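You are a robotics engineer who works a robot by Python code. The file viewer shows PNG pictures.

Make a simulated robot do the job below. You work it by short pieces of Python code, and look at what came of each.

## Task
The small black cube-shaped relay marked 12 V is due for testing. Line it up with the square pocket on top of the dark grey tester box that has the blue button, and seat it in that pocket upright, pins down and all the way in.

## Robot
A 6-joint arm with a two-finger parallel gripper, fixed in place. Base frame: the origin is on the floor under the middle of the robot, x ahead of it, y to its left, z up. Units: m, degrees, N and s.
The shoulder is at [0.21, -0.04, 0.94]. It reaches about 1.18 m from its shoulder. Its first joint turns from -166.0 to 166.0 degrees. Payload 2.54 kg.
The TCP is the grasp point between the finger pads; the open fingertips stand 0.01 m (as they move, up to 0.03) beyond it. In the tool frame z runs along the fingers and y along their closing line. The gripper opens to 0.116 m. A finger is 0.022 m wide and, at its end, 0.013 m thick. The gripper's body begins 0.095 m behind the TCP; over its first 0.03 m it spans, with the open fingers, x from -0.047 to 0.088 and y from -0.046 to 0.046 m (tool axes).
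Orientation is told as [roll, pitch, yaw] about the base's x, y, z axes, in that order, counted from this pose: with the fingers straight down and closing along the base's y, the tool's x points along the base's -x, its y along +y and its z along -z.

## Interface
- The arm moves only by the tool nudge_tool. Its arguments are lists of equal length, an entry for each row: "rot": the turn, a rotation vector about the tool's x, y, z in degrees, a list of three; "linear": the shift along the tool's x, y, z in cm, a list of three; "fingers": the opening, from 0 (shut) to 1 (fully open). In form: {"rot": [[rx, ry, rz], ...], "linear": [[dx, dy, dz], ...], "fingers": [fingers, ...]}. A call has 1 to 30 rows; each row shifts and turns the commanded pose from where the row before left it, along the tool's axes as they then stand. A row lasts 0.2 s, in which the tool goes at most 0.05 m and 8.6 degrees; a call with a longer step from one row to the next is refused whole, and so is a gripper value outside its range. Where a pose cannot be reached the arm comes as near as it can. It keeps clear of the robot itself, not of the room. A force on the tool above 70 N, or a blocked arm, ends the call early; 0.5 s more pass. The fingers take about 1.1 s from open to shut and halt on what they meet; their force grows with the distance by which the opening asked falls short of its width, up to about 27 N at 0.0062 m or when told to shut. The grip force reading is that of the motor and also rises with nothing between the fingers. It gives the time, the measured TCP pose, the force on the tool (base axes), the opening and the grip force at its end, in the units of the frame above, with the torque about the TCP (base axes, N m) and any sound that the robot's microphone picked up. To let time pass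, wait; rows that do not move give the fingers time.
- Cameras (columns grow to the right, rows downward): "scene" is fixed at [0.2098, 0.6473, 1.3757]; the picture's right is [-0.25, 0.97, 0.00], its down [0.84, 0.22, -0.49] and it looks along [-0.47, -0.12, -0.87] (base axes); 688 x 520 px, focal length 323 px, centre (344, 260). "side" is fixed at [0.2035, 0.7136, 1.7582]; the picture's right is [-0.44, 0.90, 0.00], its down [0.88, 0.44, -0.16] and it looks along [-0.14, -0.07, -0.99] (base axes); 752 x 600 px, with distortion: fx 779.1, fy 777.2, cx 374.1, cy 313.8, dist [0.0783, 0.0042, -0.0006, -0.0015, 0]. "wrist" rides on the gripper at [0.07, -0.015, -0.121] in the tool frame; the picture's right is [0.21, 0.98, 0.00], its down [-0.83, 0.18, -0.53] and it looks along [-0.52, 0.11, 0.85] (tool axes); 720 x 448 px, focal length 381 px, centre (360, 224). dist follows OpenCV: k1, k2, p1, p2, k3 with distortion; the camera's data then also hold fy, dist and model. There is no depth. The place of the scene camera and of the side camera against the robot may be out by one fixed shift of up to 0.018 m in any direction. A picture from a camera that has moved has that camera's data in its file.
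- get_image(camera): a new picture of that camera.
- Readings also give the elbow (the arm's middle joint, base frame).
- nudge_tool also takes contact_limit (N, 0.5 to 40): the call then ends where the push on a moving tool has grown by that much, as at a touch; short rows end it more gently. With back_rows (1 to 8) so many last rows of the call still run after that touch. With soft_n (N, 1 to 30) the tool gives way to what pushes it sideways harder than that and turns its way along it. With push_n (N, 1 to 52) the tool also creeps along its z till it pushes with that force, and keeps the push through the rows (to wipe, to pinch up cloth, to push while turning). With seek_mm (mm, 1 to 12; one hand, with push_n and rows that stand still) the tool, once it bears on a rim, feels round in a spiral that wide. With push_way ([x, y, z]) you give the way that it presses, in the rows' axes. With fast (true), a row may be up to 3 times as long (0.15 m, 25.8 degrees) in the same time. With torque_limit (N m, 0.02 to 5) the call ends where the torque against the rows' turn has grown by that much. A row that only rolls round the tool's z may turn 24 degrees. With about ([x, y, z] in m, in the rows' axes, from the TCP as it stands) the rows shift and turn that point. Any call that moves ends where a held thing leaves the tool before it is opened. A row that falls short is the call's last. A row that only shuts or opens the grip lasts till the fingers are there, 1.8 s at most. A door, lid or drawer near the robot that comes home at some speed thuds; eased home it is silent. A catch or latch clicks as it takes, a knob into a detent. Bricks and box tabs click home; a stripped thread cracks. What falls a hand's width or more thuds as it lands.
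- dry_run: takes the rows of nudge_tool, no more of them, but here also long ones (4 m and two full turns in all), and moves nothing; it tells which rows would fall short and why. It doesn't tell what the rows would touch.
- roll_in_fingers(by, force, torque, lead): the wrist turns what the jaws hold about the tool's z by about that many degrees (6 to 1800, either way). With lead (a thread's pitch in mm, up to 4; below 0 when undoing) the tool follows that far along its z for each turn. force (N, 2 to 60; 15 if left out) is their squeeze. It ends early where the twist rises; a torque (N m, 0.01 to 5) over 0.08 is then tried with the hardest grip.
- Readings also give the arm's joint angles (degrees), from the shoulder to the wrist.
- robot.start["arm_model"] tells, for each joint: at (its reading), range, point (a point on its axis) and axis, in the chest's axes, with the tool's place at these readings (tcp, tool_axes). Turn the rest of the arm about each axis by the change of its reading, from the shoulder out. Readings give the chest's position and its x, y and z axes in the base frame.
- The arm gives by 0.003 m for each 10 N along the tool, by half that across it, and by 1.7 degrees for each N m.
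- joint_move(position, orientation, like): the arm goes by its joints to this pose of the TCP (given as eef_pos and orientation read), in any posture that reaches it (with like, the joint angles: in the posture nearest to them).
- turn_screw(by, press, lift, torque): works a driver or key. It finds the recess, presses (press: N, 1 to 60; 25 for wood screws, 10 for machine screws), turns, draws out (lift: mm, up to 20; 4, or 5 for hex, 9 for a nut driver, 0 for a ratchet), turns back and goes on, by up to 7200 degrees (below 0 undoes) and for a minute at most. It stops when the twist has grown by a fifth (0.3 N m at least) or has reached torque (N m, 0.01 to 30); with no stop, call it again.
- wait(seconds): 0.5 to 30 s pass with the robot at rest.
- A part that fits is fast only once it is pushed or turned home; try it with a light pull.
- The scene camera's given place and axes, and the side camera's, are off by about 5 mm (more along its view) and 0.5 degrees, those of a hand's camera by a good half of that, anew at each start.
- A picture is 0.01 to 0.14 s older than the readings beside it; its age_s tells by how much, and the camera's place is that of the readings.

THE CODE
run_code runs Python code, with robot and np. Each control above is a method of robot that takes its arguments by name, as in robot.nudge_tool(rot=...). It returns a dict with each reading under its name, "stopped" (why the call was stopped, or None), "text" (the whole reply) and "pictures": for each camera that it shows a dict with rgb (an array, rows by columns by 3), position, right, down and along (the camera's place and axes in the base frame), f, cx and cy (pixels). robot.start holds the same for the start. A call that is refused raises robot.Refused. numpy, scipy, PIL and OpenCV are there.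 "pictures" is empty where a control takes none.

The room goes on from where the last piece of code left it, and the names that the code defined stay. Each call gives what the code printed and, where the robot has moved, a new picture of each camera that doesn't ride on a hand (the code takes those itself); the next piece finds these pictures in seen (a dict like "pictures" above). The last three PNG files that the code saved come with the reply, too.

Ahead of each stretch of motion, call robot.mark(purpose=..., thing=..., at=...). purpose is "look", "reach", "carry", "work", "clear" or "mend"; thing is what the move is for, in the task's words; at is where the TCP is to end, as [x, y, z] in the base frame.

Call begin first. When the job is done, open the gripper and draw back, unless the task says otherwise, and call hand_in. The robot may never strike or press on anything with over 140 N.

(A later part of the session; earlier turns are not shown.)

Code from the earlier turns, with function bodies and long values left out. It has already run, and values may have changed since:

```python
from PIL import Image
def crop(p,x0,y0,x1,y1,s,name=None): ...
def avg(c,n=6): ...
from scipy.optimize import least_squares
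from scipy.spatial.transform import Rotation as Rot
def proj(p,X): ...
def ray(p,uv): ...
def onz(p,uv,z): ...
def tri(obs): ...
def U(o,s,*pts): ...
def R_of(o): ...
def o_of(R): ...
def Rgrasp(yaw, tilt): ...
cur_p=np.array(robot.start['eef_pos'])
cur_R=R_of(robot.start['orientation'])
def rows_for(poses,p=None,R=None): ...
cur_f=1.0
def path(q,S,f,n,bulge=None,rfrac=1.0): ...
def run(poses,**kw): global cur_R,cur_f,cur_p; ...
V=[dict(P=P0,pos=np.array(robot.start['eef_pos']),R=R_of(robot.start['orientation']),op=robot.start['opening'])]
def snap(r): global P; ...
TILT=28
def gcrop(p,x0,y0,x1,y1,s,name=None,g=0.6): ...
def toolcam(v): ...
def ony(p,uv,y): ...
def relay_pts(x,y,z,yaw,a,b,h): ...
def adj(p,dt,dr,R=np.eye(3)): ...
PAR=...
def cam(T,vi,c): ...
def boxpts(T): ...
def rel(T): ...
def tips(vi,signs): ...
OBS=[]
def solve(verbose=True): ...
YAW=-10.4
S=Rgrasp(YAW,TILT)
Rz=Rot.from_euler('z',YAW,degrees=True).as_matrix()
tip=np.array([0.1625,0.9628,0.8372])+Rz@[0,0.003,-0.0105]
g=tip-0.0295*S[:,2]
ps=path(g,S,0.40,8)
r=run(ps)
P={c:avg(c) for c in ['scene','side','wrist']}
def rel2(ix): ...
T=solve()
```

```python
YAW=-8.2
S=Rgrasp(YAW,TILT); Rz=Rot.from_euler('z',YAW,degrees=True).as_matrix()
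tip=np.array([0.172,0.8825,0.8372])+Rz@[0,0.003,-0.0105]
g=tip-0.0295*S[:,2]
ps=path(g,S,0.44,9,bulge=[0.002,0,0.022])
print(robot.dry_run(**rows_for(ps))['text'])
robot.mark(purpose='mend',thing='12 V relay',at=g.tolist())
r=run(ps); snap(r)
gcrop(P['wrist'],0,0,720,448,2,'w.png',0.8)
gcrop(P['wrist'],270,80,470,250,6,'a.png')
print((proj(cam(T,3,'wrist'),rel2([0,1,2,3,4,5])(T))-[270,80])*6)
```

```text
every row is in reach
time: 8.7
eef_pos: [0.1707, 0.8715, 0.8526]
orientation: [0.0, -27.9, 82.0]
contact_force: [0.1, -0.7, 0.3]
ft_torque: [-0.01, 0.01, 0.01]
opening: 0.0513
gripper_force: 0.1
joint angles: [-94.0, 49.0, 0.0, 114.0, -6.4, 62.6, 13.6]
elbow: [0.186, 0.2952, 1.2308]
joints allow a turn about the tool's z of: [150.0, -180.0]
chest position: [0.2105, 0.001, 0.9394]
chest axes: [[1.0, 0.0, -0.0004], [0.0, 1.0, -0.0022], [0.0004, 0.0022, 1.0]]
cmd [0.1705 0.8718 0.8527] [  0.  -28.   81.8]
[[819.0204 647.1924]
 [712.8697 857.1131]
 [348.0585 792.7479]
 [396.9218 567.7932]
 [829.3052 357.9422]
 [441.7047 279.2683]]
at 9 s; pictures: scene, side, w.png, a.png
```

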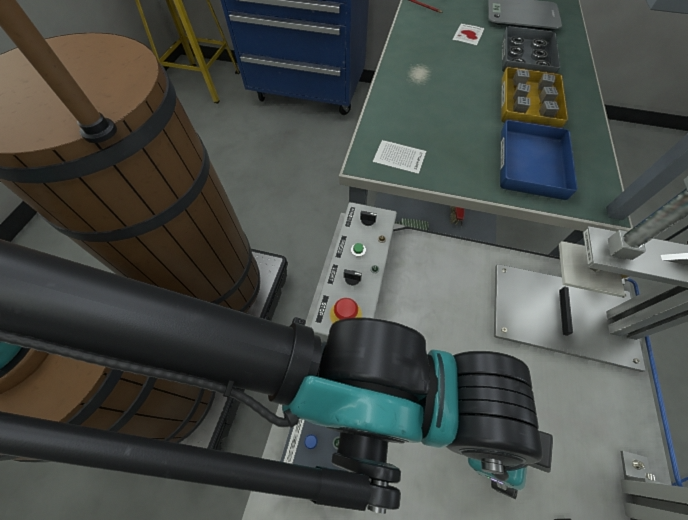

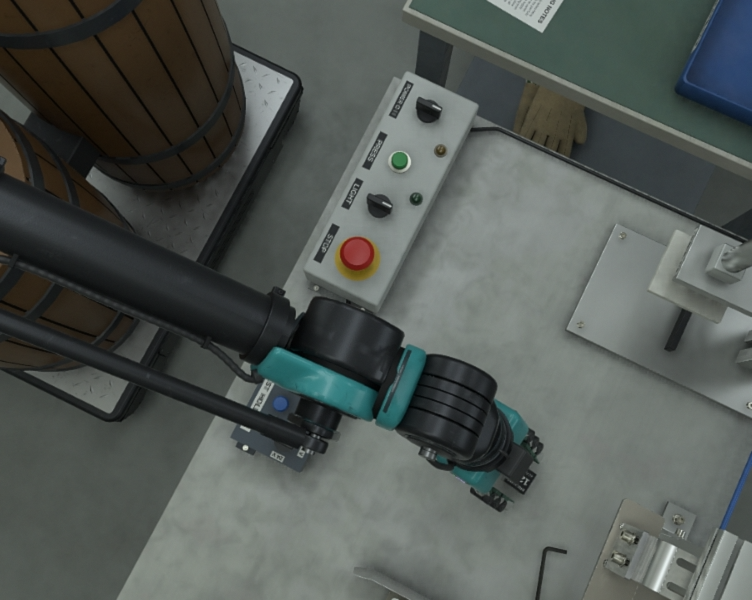

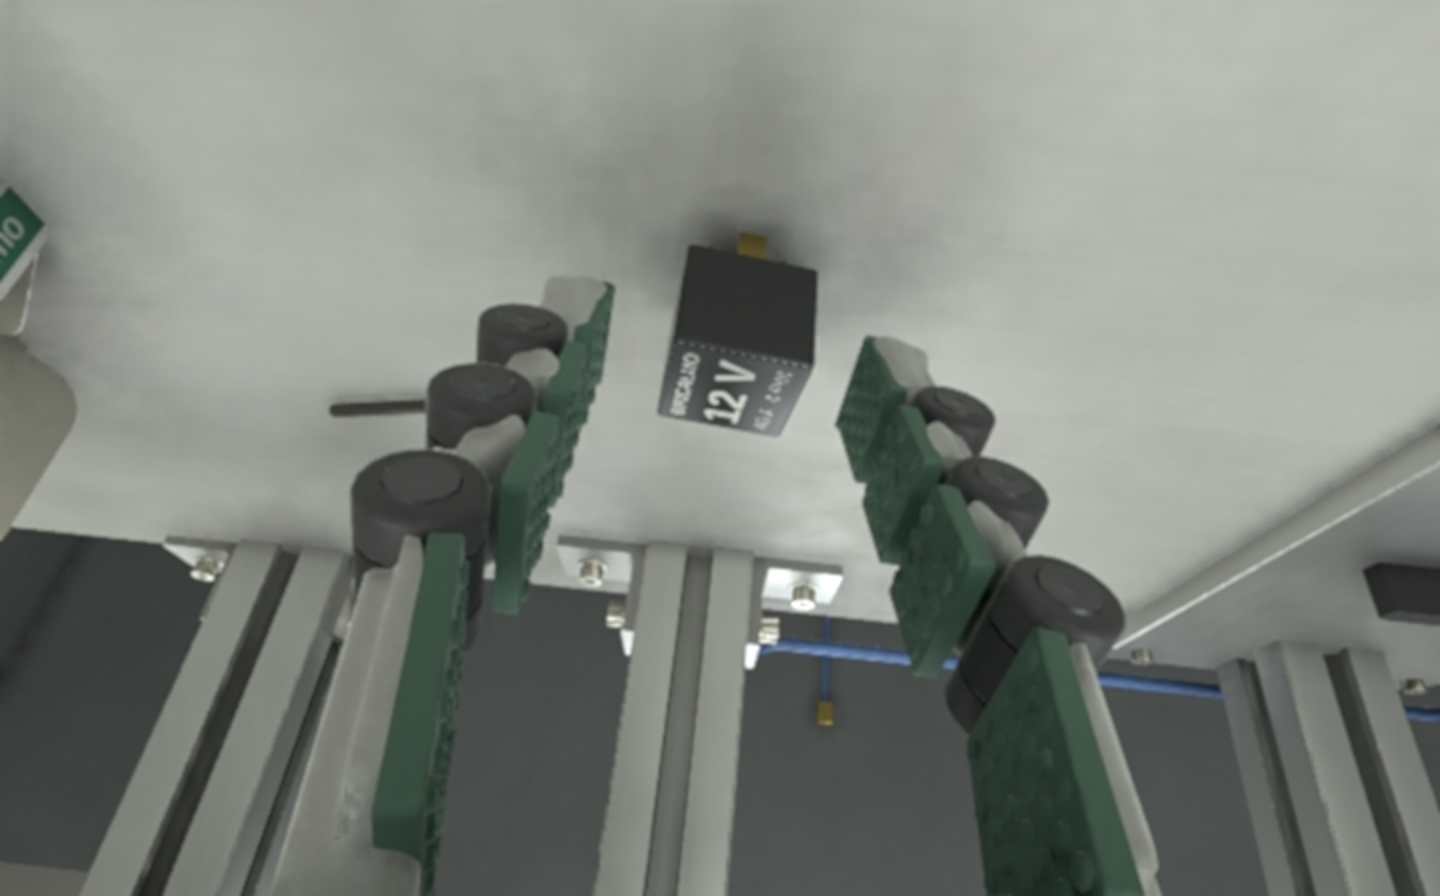

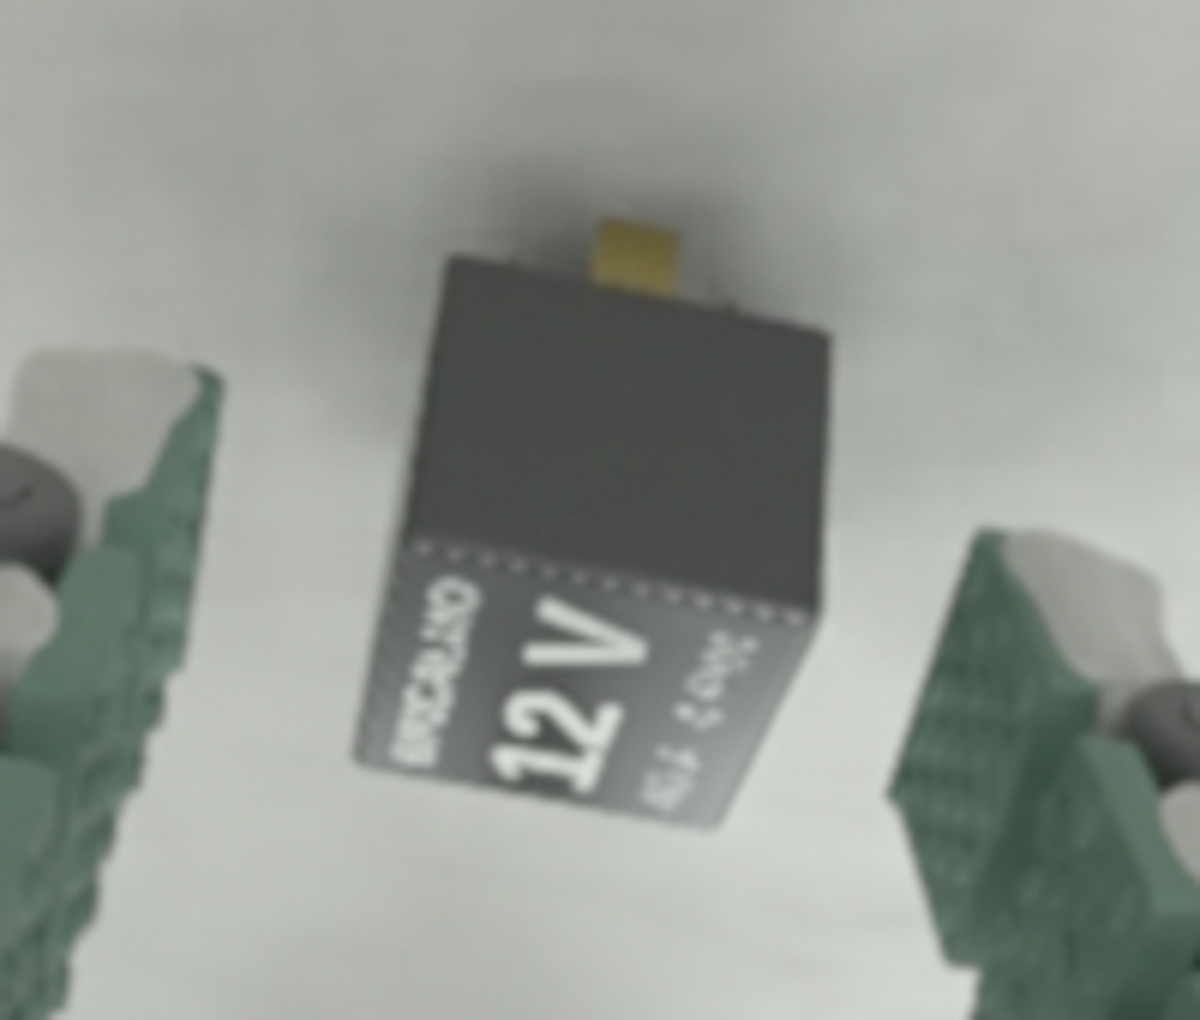

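```python
W3=np.array(U((270,80),6,(823,613),(719,832),(350,762),(401,535),(833,333),(448,254)))
PAR['tz3']=([0.027],None)
OBS.append(('rel2',3,'wrist',rel2([0,1,2,3,4,5]),W3,0.5))
OBS.append(('tip',3,'wrist',tips(3,[(1,1),(-1,1),(1,-1)]),np.array(U((270,80),6,(980,524),(886,796),(227,374))),1.0))
T=solve()
w=cam(T,3,'wrist')
for a in [0.027,0.028]:
    s=least_squares(lambda t:(proj(w,relay_pts(*t[:4],a,a,t[4]))-W3).ravel(),[0.17,0.88,0.84,-10,0.025]); print(a,s.x,np.abs(s.fun).max())
    for uv in U((270,80),6,(600,215),(682,231)):
        d=ray(w,uv); n=Rz[:,1]; c=s.x[:3]
        for off in [0.008,0.009]:
            X=w['position']+d*((c-w['position'])@n-off)/(d@n); print('  pin',off,Rz.T@(X-c))
print('tip',V[3]['pos']+0.0295*V[3]['R'][:,2])
```

```text
wt [-0.0029 -0.0018  0.0023] +- [0.0004 0.0002 0.0014]
wr [-0.0999  0.6765  0.7858] +- [0.0722 0.1086 0.071 ]
ct [-0.0011 -0.0015 -0.0025] +- [0.0037 0.0035 0.0033]
cr [ 0.1655  0.5551 -1.0036] +- [0.1515 0.2571 0.1083]
st [ 0.002  -0.0001  0.0012] +- [0.0039 0.0037 0.0033]
sr [ 0.2724  0.0055 -0.2915] +- [0.1969 0.232  0.1042]
com [ 0.0024 -0.004  -0.0035] +- [0.0038 0.0036 0.0034]
relay [  0.1631   0.9642   0.8343 -10.9239] +- [0.0002 0.0007 0.0012 0.3323]
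rs [0.0276 0.0248] +- [0.0001 0.0002]
box [ 0.2086  0.6086  0.8371 -0.3589] +- [0.0006 0.0005 0.0019 0.1447]
bs [0.1402 0.0901] +- [0.0005 0.0004]
pk [-0.0352  0.005   0.0334  0.0135] +- [0.0003 0.0003 0.0003 0.0011]
hw [0.0113] +- [0.0001]
po [0.0009] +- [0.0002]
tz0 [0.0098] +- [0.0015]
tz1 [0.0274] +- [0.0016]
rel2 [ 0.1721  0.8836 -8.5514] +- [0.0002 0.0007 0.2447]
tz2 [0.0319] +- [0.0016]
tz3 [0.033] +- [0.0017]
box 0 side [-0.06  0.  ] 0.39
rel 0 side [0.25 0.13] 0.73
box 0 scene [0.08 0.  ] 0.45
rel 0 scene [0.38 0.17] 0.86
box 0 wrist [-0.   -0.01] 0.5
rel 0 wrist [0.02 0.09] 1.68
rel 1 wrist [ 0.12 -0.32] 0.51
tip 0 wrist [-0.75 -0.21] 1.35
tip 0 scene [0.07 0.06] 0.63
tip 0 side [0.5  1.12] 1.12
tip 1 side [ 0.37 -0.86] 0.86
tip 1 wrist [ 2.61 -0.44] 2.81
rel2 2 wrist [0.84 0.02] 2.08
rel2 2 scene [-0.62 -0.22] 1.15
rel2 2 side [-0.96 -0.76] 1.07
tip 2 wrist [-0.6   0.27] 1.13
tip 2 side [0.77 0.48] 0.77
rel2 3 wrist [-0.32  0.22] 0.93
tip 3 wrist [-0.96  0.45] 2.03
0.027 [ 0.172   0.8806  0.8362 -8.2377  0.0241] 0.45802060275437384
  pin 0.008 [ 0.0027 -0.008  -0.0366]
  pin 0.009 [ 0.0028 -0.009  -0.0355]
  pin 0.008 [-0.0034 -0.008  -0.0367]
  pin 0.009 [-0.0032 -0.009  -0.0356]
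0.028 [ 0.172   0.8853  0.8329 -8.2377  0.025 ] 0.45802064420612965
  pin 0.008 [ 0.0028 -0.008  -0.0383]
  pin 0.009 [ 0.0029 -0.009  -0.0372]
  pin 0.008 [-0.0036 -0.008  -0.0384]
  pin 0.009 [-0.0034 -0.009  -0.0373]
tip [0.1726 0.8852 0.8265]
at 9 s; pictures: none, as the robot has not moved
```

```python
g=cur_p+np.array([0.0001,0.002,-0.003])
ps=path(g,cur_R,0.36,2)+[(g,cur_R,0.12)]
robot.mark(purpose='reach',thing='12 V relay',at=g.tolist())
r=run(ps); snap(r)
gcrop(P['wrist'],270,80,470,250,6,'a.png')
gcrop(P['side'],460,410,570,520,8,'c.png')
```

```text
time: 9.8
eef_pos: [0.1708, 0.8737, 0.8498]
orientation: [0.0, -27.6, 81.9]
contact_force: [-0.1, 0.0, 0.3]
ft_torque: [-0.02, 0.01, 0.01]
opening: 0.0281
gripper_force: 26.8
joint angles: [-94.0, 49.6, 0.0, 113.7, -6.3, 62.8, 13.6]
elbow: [0.1856, 0.2959, 1.224]
joints allow a turn about the tool's z of: [150.0, -180.0]
chest position: [0.2105, 0.0011, 0.9394]
chest axes: [[1.0, 0.0, -0.0004], [0.0, 1.0, -0.0022], [0.0004, 0.0022, 1.0]]
cmd [0.1706 0.8738 0.8497] [  0.  -28.   81.8]
at 10 s; pictures: scene, side, a.png, c.png
```

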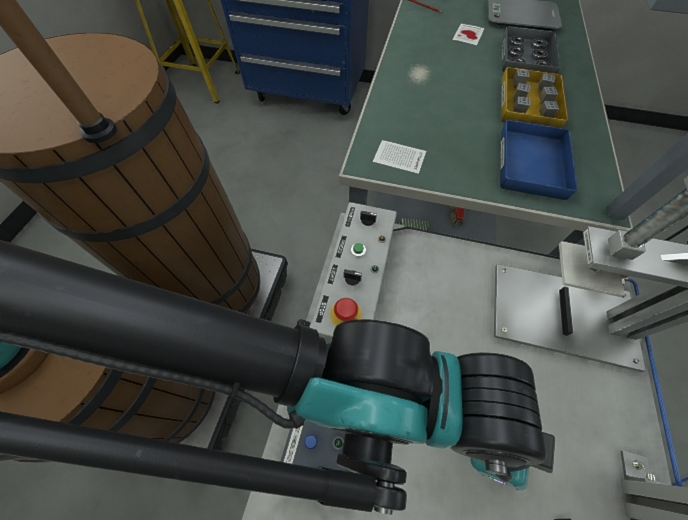

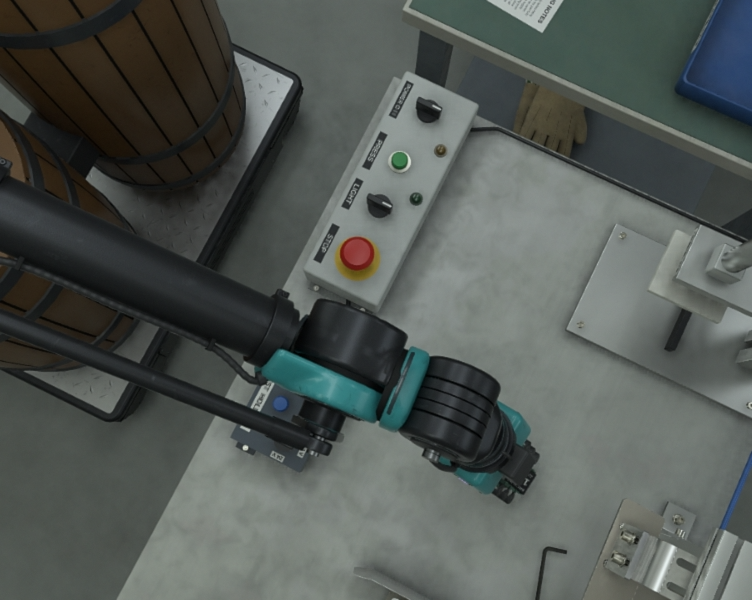

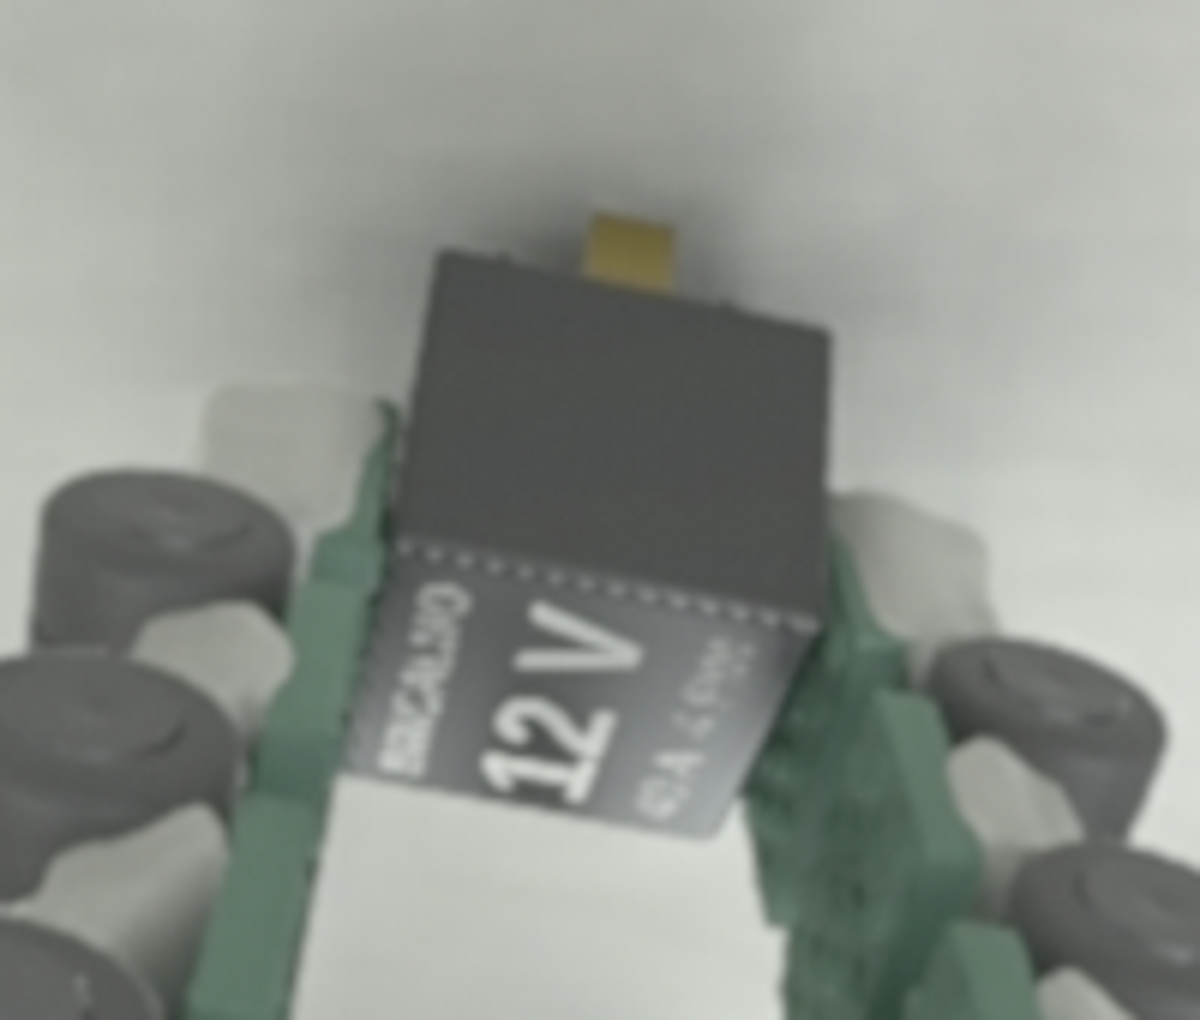

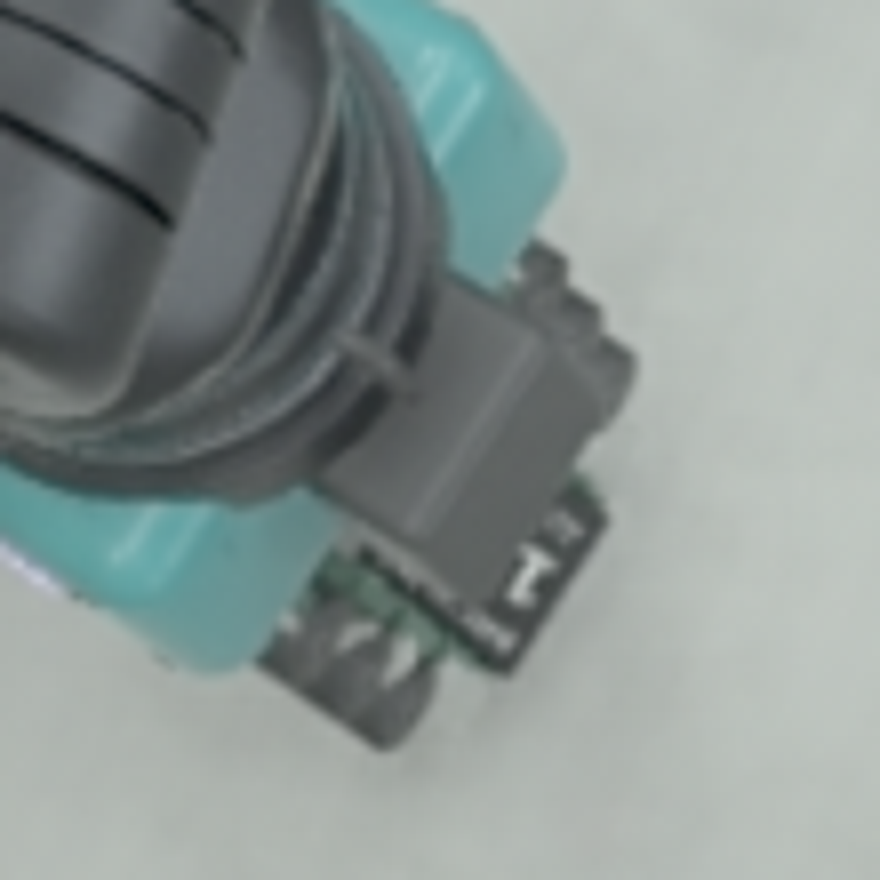

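```python
def bez(c1,c2,q,S,f,n):
    rv=Rot.from_matrix(cur_R.T@S).as_rotvec(); out=[]
    for i in range(1,n+1):
        s=0.5-0.5*np.cos(np.pi*i/n)
        p=(1-s)**3*cur_p+3*s*(1-s)**2*np.array(c1)+3*s*s*(1-s)*np.array(c2)+s**3*np.array(q)
        out.append((p,cur_R@Rot.from_rotvec(rv*s*s*(3-2*s)).as_matrix(),cur_f+(f-cur_f)*s))
    return out
S=Rgrasp(-0.3,27.7)
h=np.array([0.1735,0.606,0.920])
ps=bez(cur_p+[0,0,0.09],h+[0,0.07,0.02],h,S,cur_f,15)
print(robot.dry_run(**rows_for(ps))['text'])
robot.mark(purpose='carry',thing='12 V relay',at=h.tolist())
r=run(ps); snap(r)
gcrop(P['wrist'],0,0,720,448,2,'w.png',0.8)
gcrop(P['wrist'],290,20,460,230,6,'a.png')
gcrop(P['side'],220,315,380,485,6,'c.png')
```

```text
every row is in reach
time: 13.3
eef_pos: [0.1744, 0.6045, 0.9206]
orientation: [-0.2, -27.8, 90.1]
contact_force: [0.1, 0.6, 0.2]
ft_torque: [0.01, 0.0, -0.01]
opening: 0.0281
gripper_force: 27.1
joint angles: [-94.0, 14.5, 0.0, 126.1, -2.4, 62.3, 4.6]
elbow: [0.2006, 0.0693, 1.37]
joints allow a turn about the tool's z of: [160.0, -170.0]
chest position: [0.2106, 0.0016, 0.9389]
chest axes: [[1.0, 0.0, -0.0004], [0.0, 1.0, -0.0012], [0.0004, 0.0012, 1.0]]
cmd [0.1735 0.606  0.92  ] [  0.  -27.7  89.7]
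at 13 s; pictures: scene, side, w.png, a.png, c.png
```

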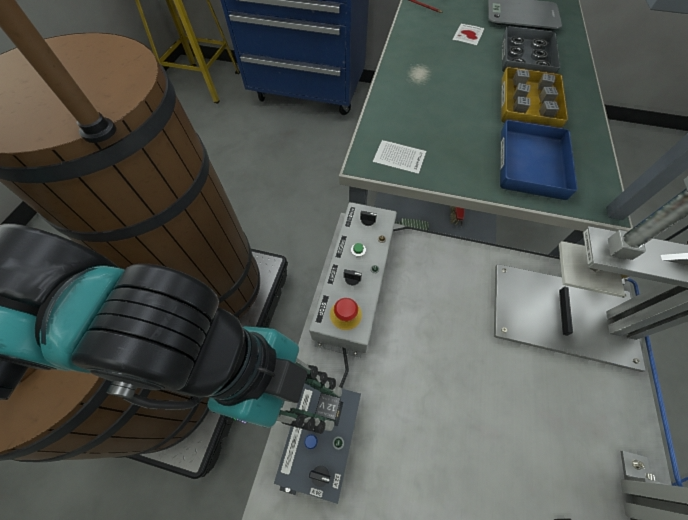

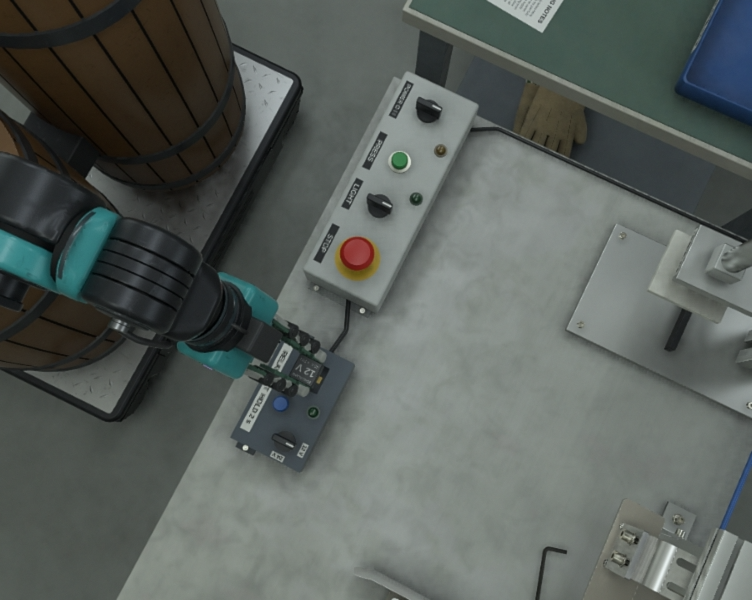

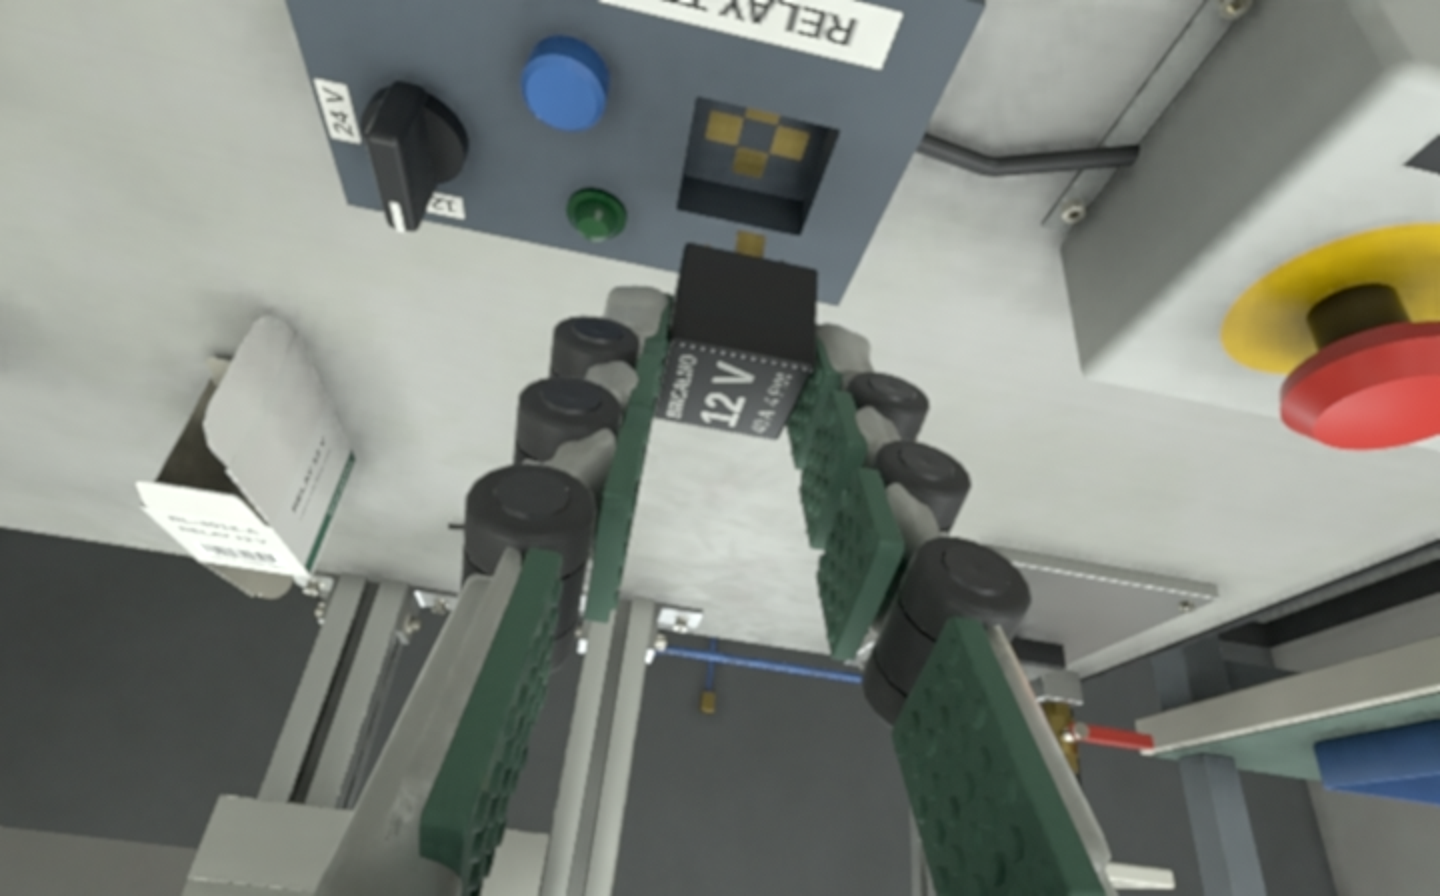

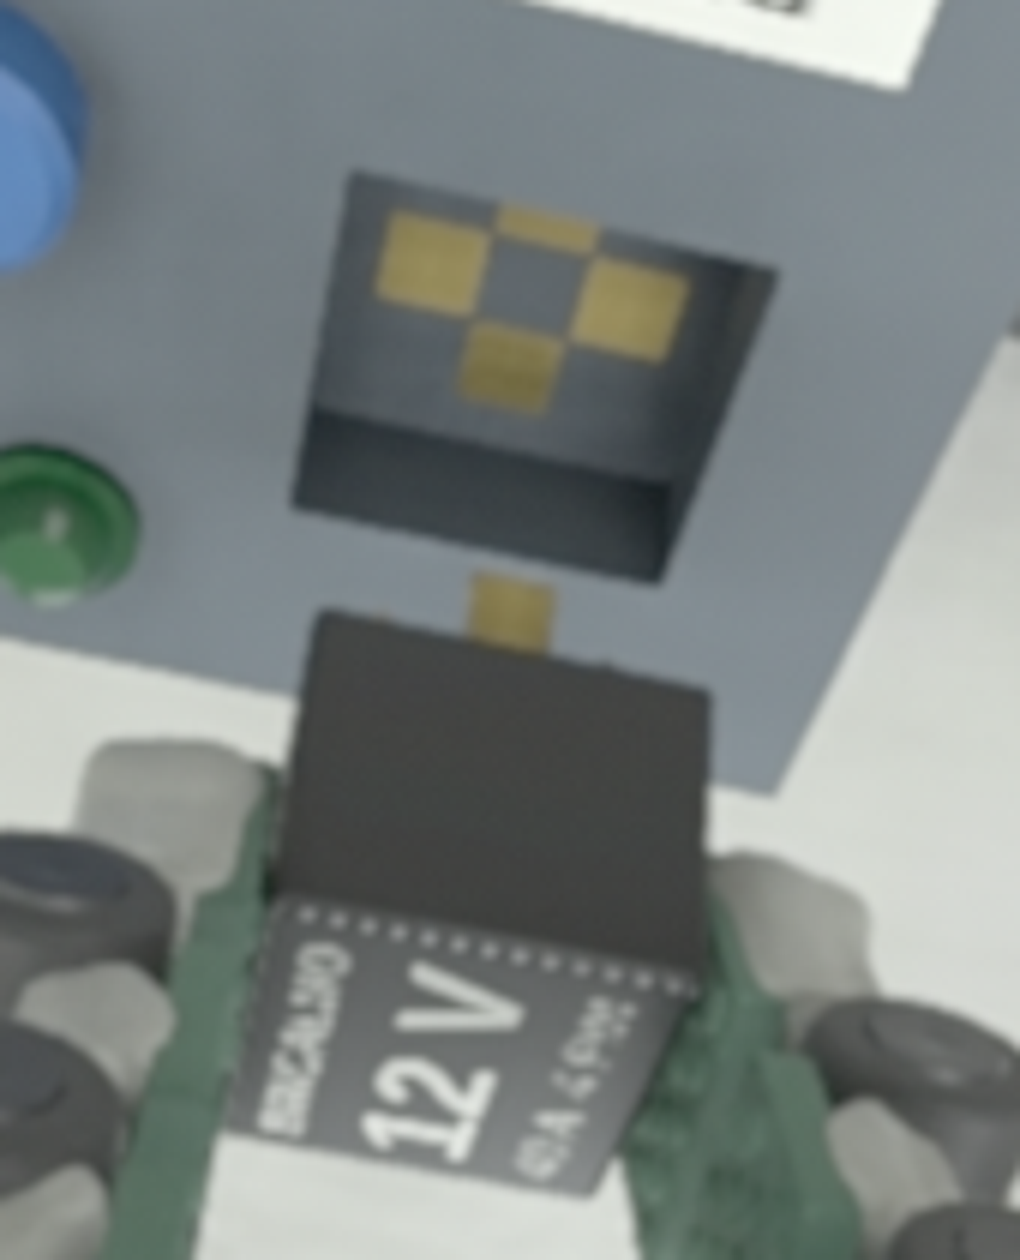

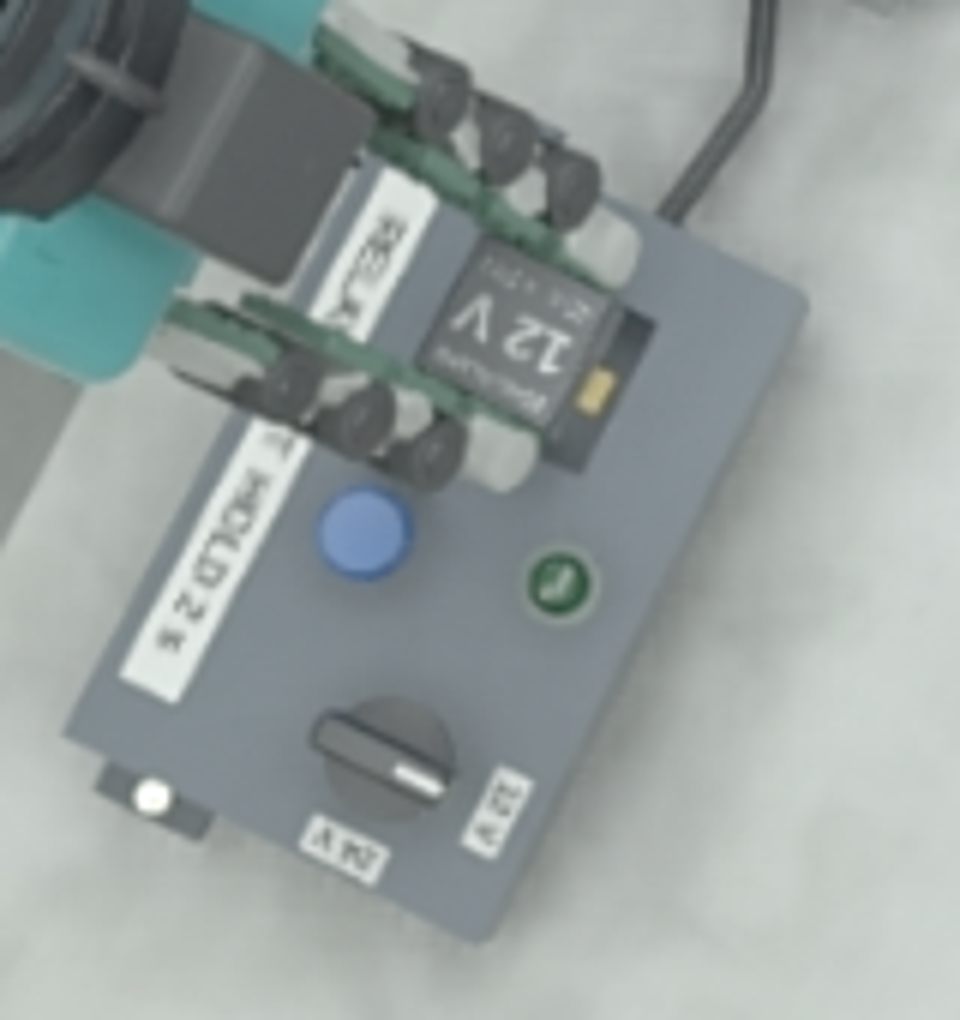

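```python
gcrop(P['scene'],305,385,355,435,18,'a.png')
gcrop(P['side'],283,345,338,400,16,'b.png')
a=gcrop(P['wrist'],160,85,200,120,12); b=gcrop(P['wrist'],470,0,510,35,12)
im=Image.new('RGB',(960,420)); im.paste(a,(0,0)); im.paste(b,(480,0)); im.save('c.png')
```

```text
at 13 s; pictures: a.png, b.png, c.png
```

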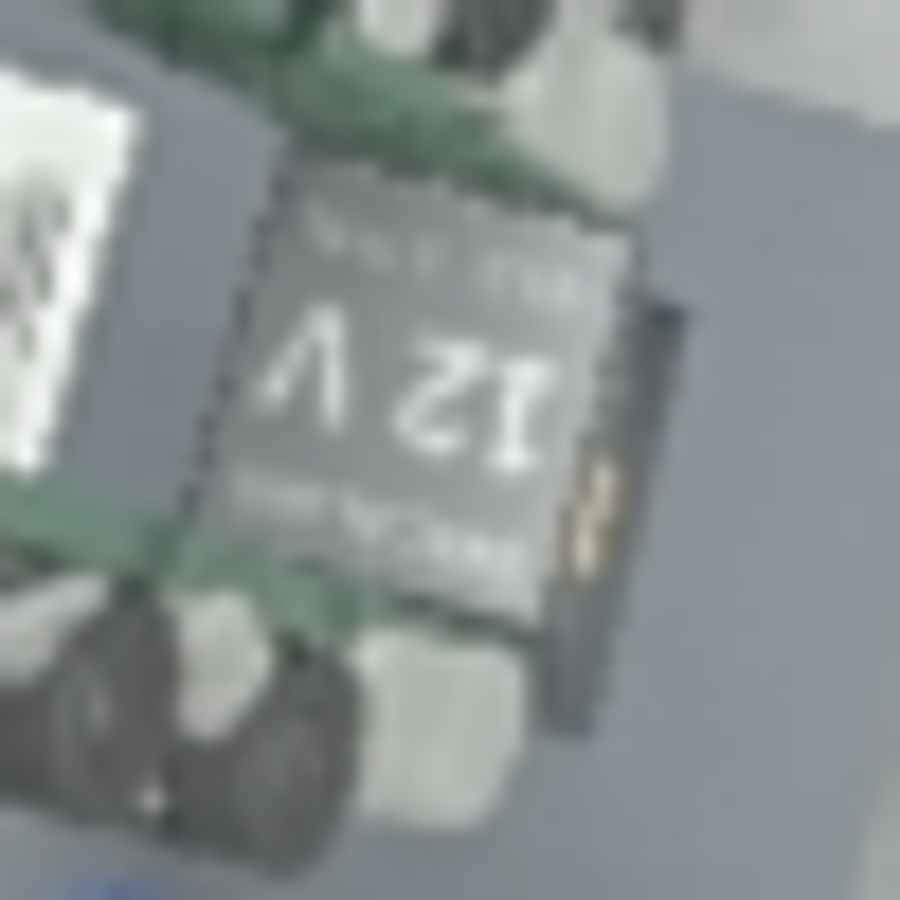

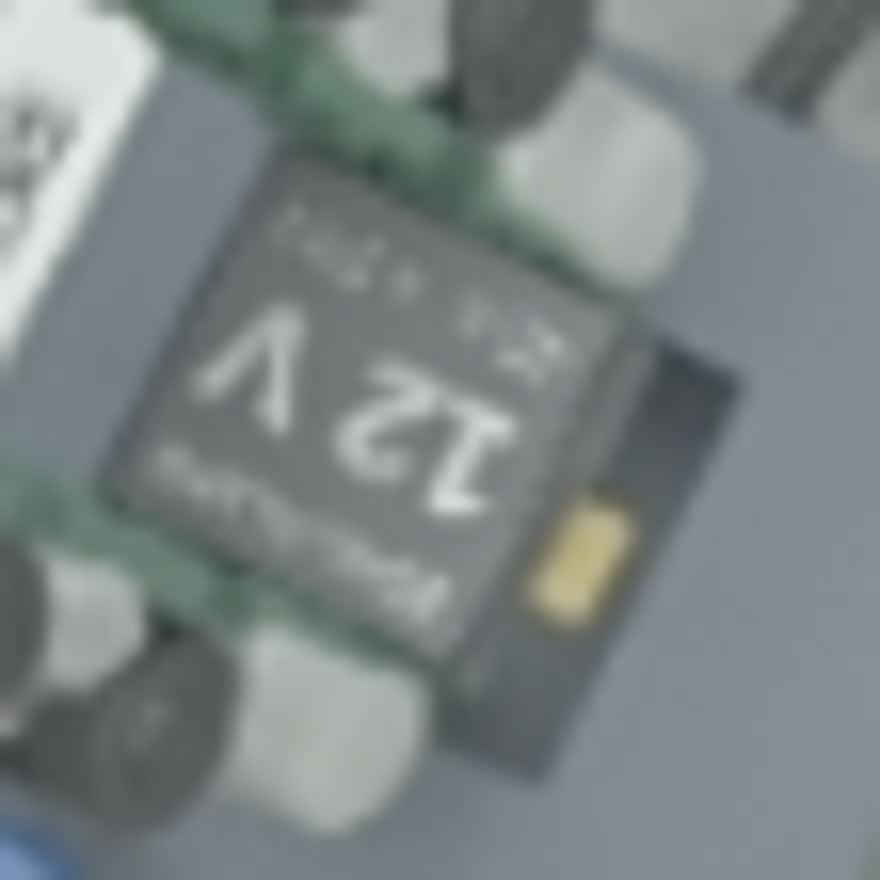

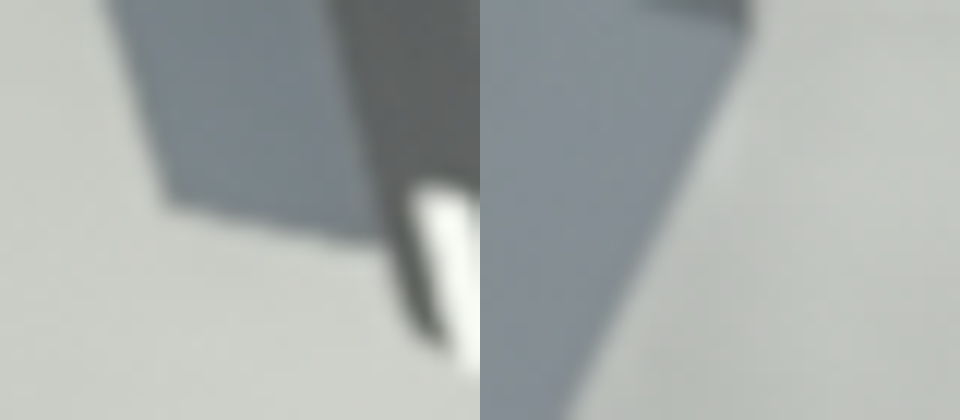

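```python
vi=len(V)-1; print(vi)
PAR['h']=([0.174,0.615,0.904,0,0,0],None)
for k in range(len(V)): PAR['dv%d'%k]=([0,0,0,0,0,0],[0.001]*3+[0.15]*3)
cam0=cam
def cam(T,vi,c):
    p=cam0(T,vi,c)
    if c=='wrist' and 'dv%d'%vi in T: p=adj(p,T['dv%d'%vi][:3],T['dv%d'%vi][3:])
    return p
def held(ix,key='h'):
    return lambda T:(relay_pts(0,0,0,0,T['rs'][0],T['rs'][0],T['rs'][1])@Rot.from_rotvec(T[key][3:],degrees=True).as_matrix().T+T[key][:3])[ix]
W5=np.array(U((290,20),6,(703,984),(594,1199),(214,1130),(268,903),(713,691),(317,608)))
B5=np.array(U((470-40,0),12,(757,36))+U((290,20),6,(775,798))+U((160,85),12,(166,209))+U((290,20),6,(780,268),(662,586),(291,507),(351,169),(530,289)))
OBS.append(('held',vi,'wrist',held([0,1,2,3,4,5]),W5,0.4))
OBS.append(('box',vi,'wrist',lambda T:boxpts(T)[[0,1,2,4,5,6,7,8]],B5,0.4))
OBS.append(('held',vi,'scene',held([0,1,2,3]),np.array(U((305,385),18,(287,136),(637,230),(538,625),(175,527))),0.4))
OBS.append(('held',vi,'side',held([0,1,2,3]),np.array(U((283,345),16,(282,132),(628,304),(440,672),(92,495))),0.5))
T=solve()
pc=boxpts(T)[4:8].mean(0); print('pocket',pc,'relay',T['h'])
```

```text
5
wt [-0.0029 -0.0013  0.003 ] +- [0.0007 0.0006 0.0015]
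wr [0.009  0.2056 0.4119] +- [0.1183 0.1433 0.1107]
ct [-0.0001 -0.0009 -0.0013] +- [0.0035 0.0035 0.0033]
cr [-0.1071  0.4448 -0.6963] +- [0.1485 0.2096 0.1036]
st [0.0006 0.0003 0.0003] +- [0.0037 0.0036 0.0033]
sr [ 0.0944 -0.1747  0.0104] +- [0.1935 0.1984 0.1005]
com [ 0.0013 -0.0014 -0.0027] +- [0.0036 0.0036 0.0034]
relay [  0.1622   0.9628   0.8368 -10.4742] +- [0.0003 0.001  0.0016 0.3538]
rs [0.0273 0.0244] +- [0.0001 0.0002]
box [ 0.2094  0.6092  0.8403 -0.0487] +- [0.0006 0.0005 0.0018 0.1275]
bs [0.1401 0.0899] +- [0.0004 0.0003]
pk [-0.0351  0.0049  0.0333  0.0134] +- [0.0002 0.0001 0.0002 0.0003]
hw [0.0111] +- [0.0001]
po [0.0005] +- [0.0002]
tz0 [0.0089] +- [0.0015]
tz1 [0.0267] +- [0.002]
rel2 [ 0.1721  0.8838 -7.9746] +- [0.0003 0.0008 0.2985]
tz2 [0.029] +- [0.0022]
tz3 [0.0279] +- [0.0023]
h [ 0.1742  0.6137  0.9069 -0.6884 -0.561  -0.3831] +- [0.0005 0.0005 0.0017 0.4198 0.3122 0.2968]
dv0 [-0.0005 -0.0009  0.0004  0.0516  0.0375 -0.0749] +- [0.0006 0.0006 0.0008 0.1136 0.1195 0.1076]
dv1 [-0.0004 -0.0003 -0.0007 -0.0682  0.0228  0.0144] +- [0.0006 0.0007 0.0007 0.1324 0.133  0.1371]
dv2 [ 0.0002  0.0008 -0.0003  0.0382 -0.0151 -0.0746] +- [0.0006 0.0007 0.0007 0.1438 0.1424 0.1312]
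dv3 [ 0.0005  0.0007  0.0011  0.0329  0.0147 -0.0547] +- [0.0006 0.0006 0.0007 0.1365 0.1346 0.1376]
dv4 [ 0.  0. -0. -0.  0. -0.] +- [0.001 0.001 0.001 0.15  0.15  0.15 ]
dv5 [-0.0009 -0.0001 -0.0004 -0.0139 -0.0566  0.0651] +- [0.0007 0.0007 0.0008 0.131  0.1182 0.1185]
box 0 side [-0.02 -0.  ] 0.4
rel 0 side [ 0.08 -0.05] 0.7
box 0 scene [-0.01 -0.17] 0.38
rel 0 scene [ 0.11 -0.09] 0.44
box 0 wrist [ 0.09 -0.  ] 0.42
rel 0 wrist [-0.1   0.02] 1.53
rel 1 wrist [-0.02 -0.03] 0.6
tip 0 wrist [-0.2  -0.07] 0.98
tip 0 scene [0.26 0.03] 0.82
tip 0 side [0.48 0.1 ] 0.48
tip 1 side [-0.04 -0.41] 0.41
tip 1 wrist [0.2  0.08] 0.9
rel2 2 wrist [ 0.2  -0.01] 0.47
rel2 2 scene [-0.1   0.07] 0.59
rel2 2 side [-0.2  -0.06] 0.35
tip 2 wrist [-0.46  0.05] 0.59
tip 2 side [0.27 0.59] 0.59
rel2 3 wrist [-0.04  0.02] 0.61
tip 3 wrist [ 0.22 -0.03] 0.42
held 5 wrist [0.06 0.02] 0.75
box 5 wrist [-0.04 -0.01] 0.22
held 5 scene [-0.08  0.22] 0.45
held 5 side [-0.05  0.05] 0.56
pocket [0.1744 0.6141 0.8403] relay [ 0.1742  0.6137  0.9069 -0.6884 -0.561  -0.3831]
at 13 s; pictures: none, as the robot has not moved
```

```python
z0=cur_p[2]; a=cur_p.copy(); b=np.array([0.1742,0.6054,0])
dz=np.cumsum([3,5,5,5,5,5,4,3,2.5,2,1.5,1,1,1,1,1,1])/1000
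S=Rgrasp(0,27.9); rv=Rot.from_matrix(cur_R.T@S).as_rotvec()
ps=[]
for d in dz:
    s=min(1,d/0.018); p=a+(b-a)*s; p[2]=z0-d; ps.append((p,cur_R@Rot.from_rotvec(rv*s).as_matrix(),cur_f))
robot.mark(purpose='carry',thing='12 V relay',at=[0.1742,0.6054,z0-0.044])
r=run(ps,contact_limit=6); snap(r)
gcrop(P['wrist'],250,60,490,240,5,'a.png')
gcrop(P['scene'],295,370,365,455,11,'b.png')
gcrop(P['side'],265,330,350,425,10,'c.png')
```

```text
time: 17.4
eef_pos: [0.1748, 0.6032, 0.8761]
orientation: [-0.2, -27.8, 90.1]
contact_force: [1.3, 0.0, 1.5]
ft_torque: [-0.03, -0.03, 0.02]
opening: 0.0281
gripper_force: 26.9
joint angles: [-93.9, 18.4, 0.0, 132.8, -2.4, 62.3, 4.6]
elbow: [0.2009, 0.0989, 1.3632]
joints allow a turn about the tool's z of: [160.0, -170.0]
chest position: [0.2106, 0.0016, 0.9389]
chest axes: [[1.0, 0.0, -0.0004], [0.0, 1.0, -0.0011], [0.0004, 0.0011, 1.0]]
stopped in row 17: the force on the tool changed by as much as was asked; the commanded pose now lies on the row's line, as far along as the tool got
cmd [0.1742 0.6054 0.873 ] [  0.  -27.9  90. ]
at 17 s; pictures: scene, side, a.png, b.png, c.png
```

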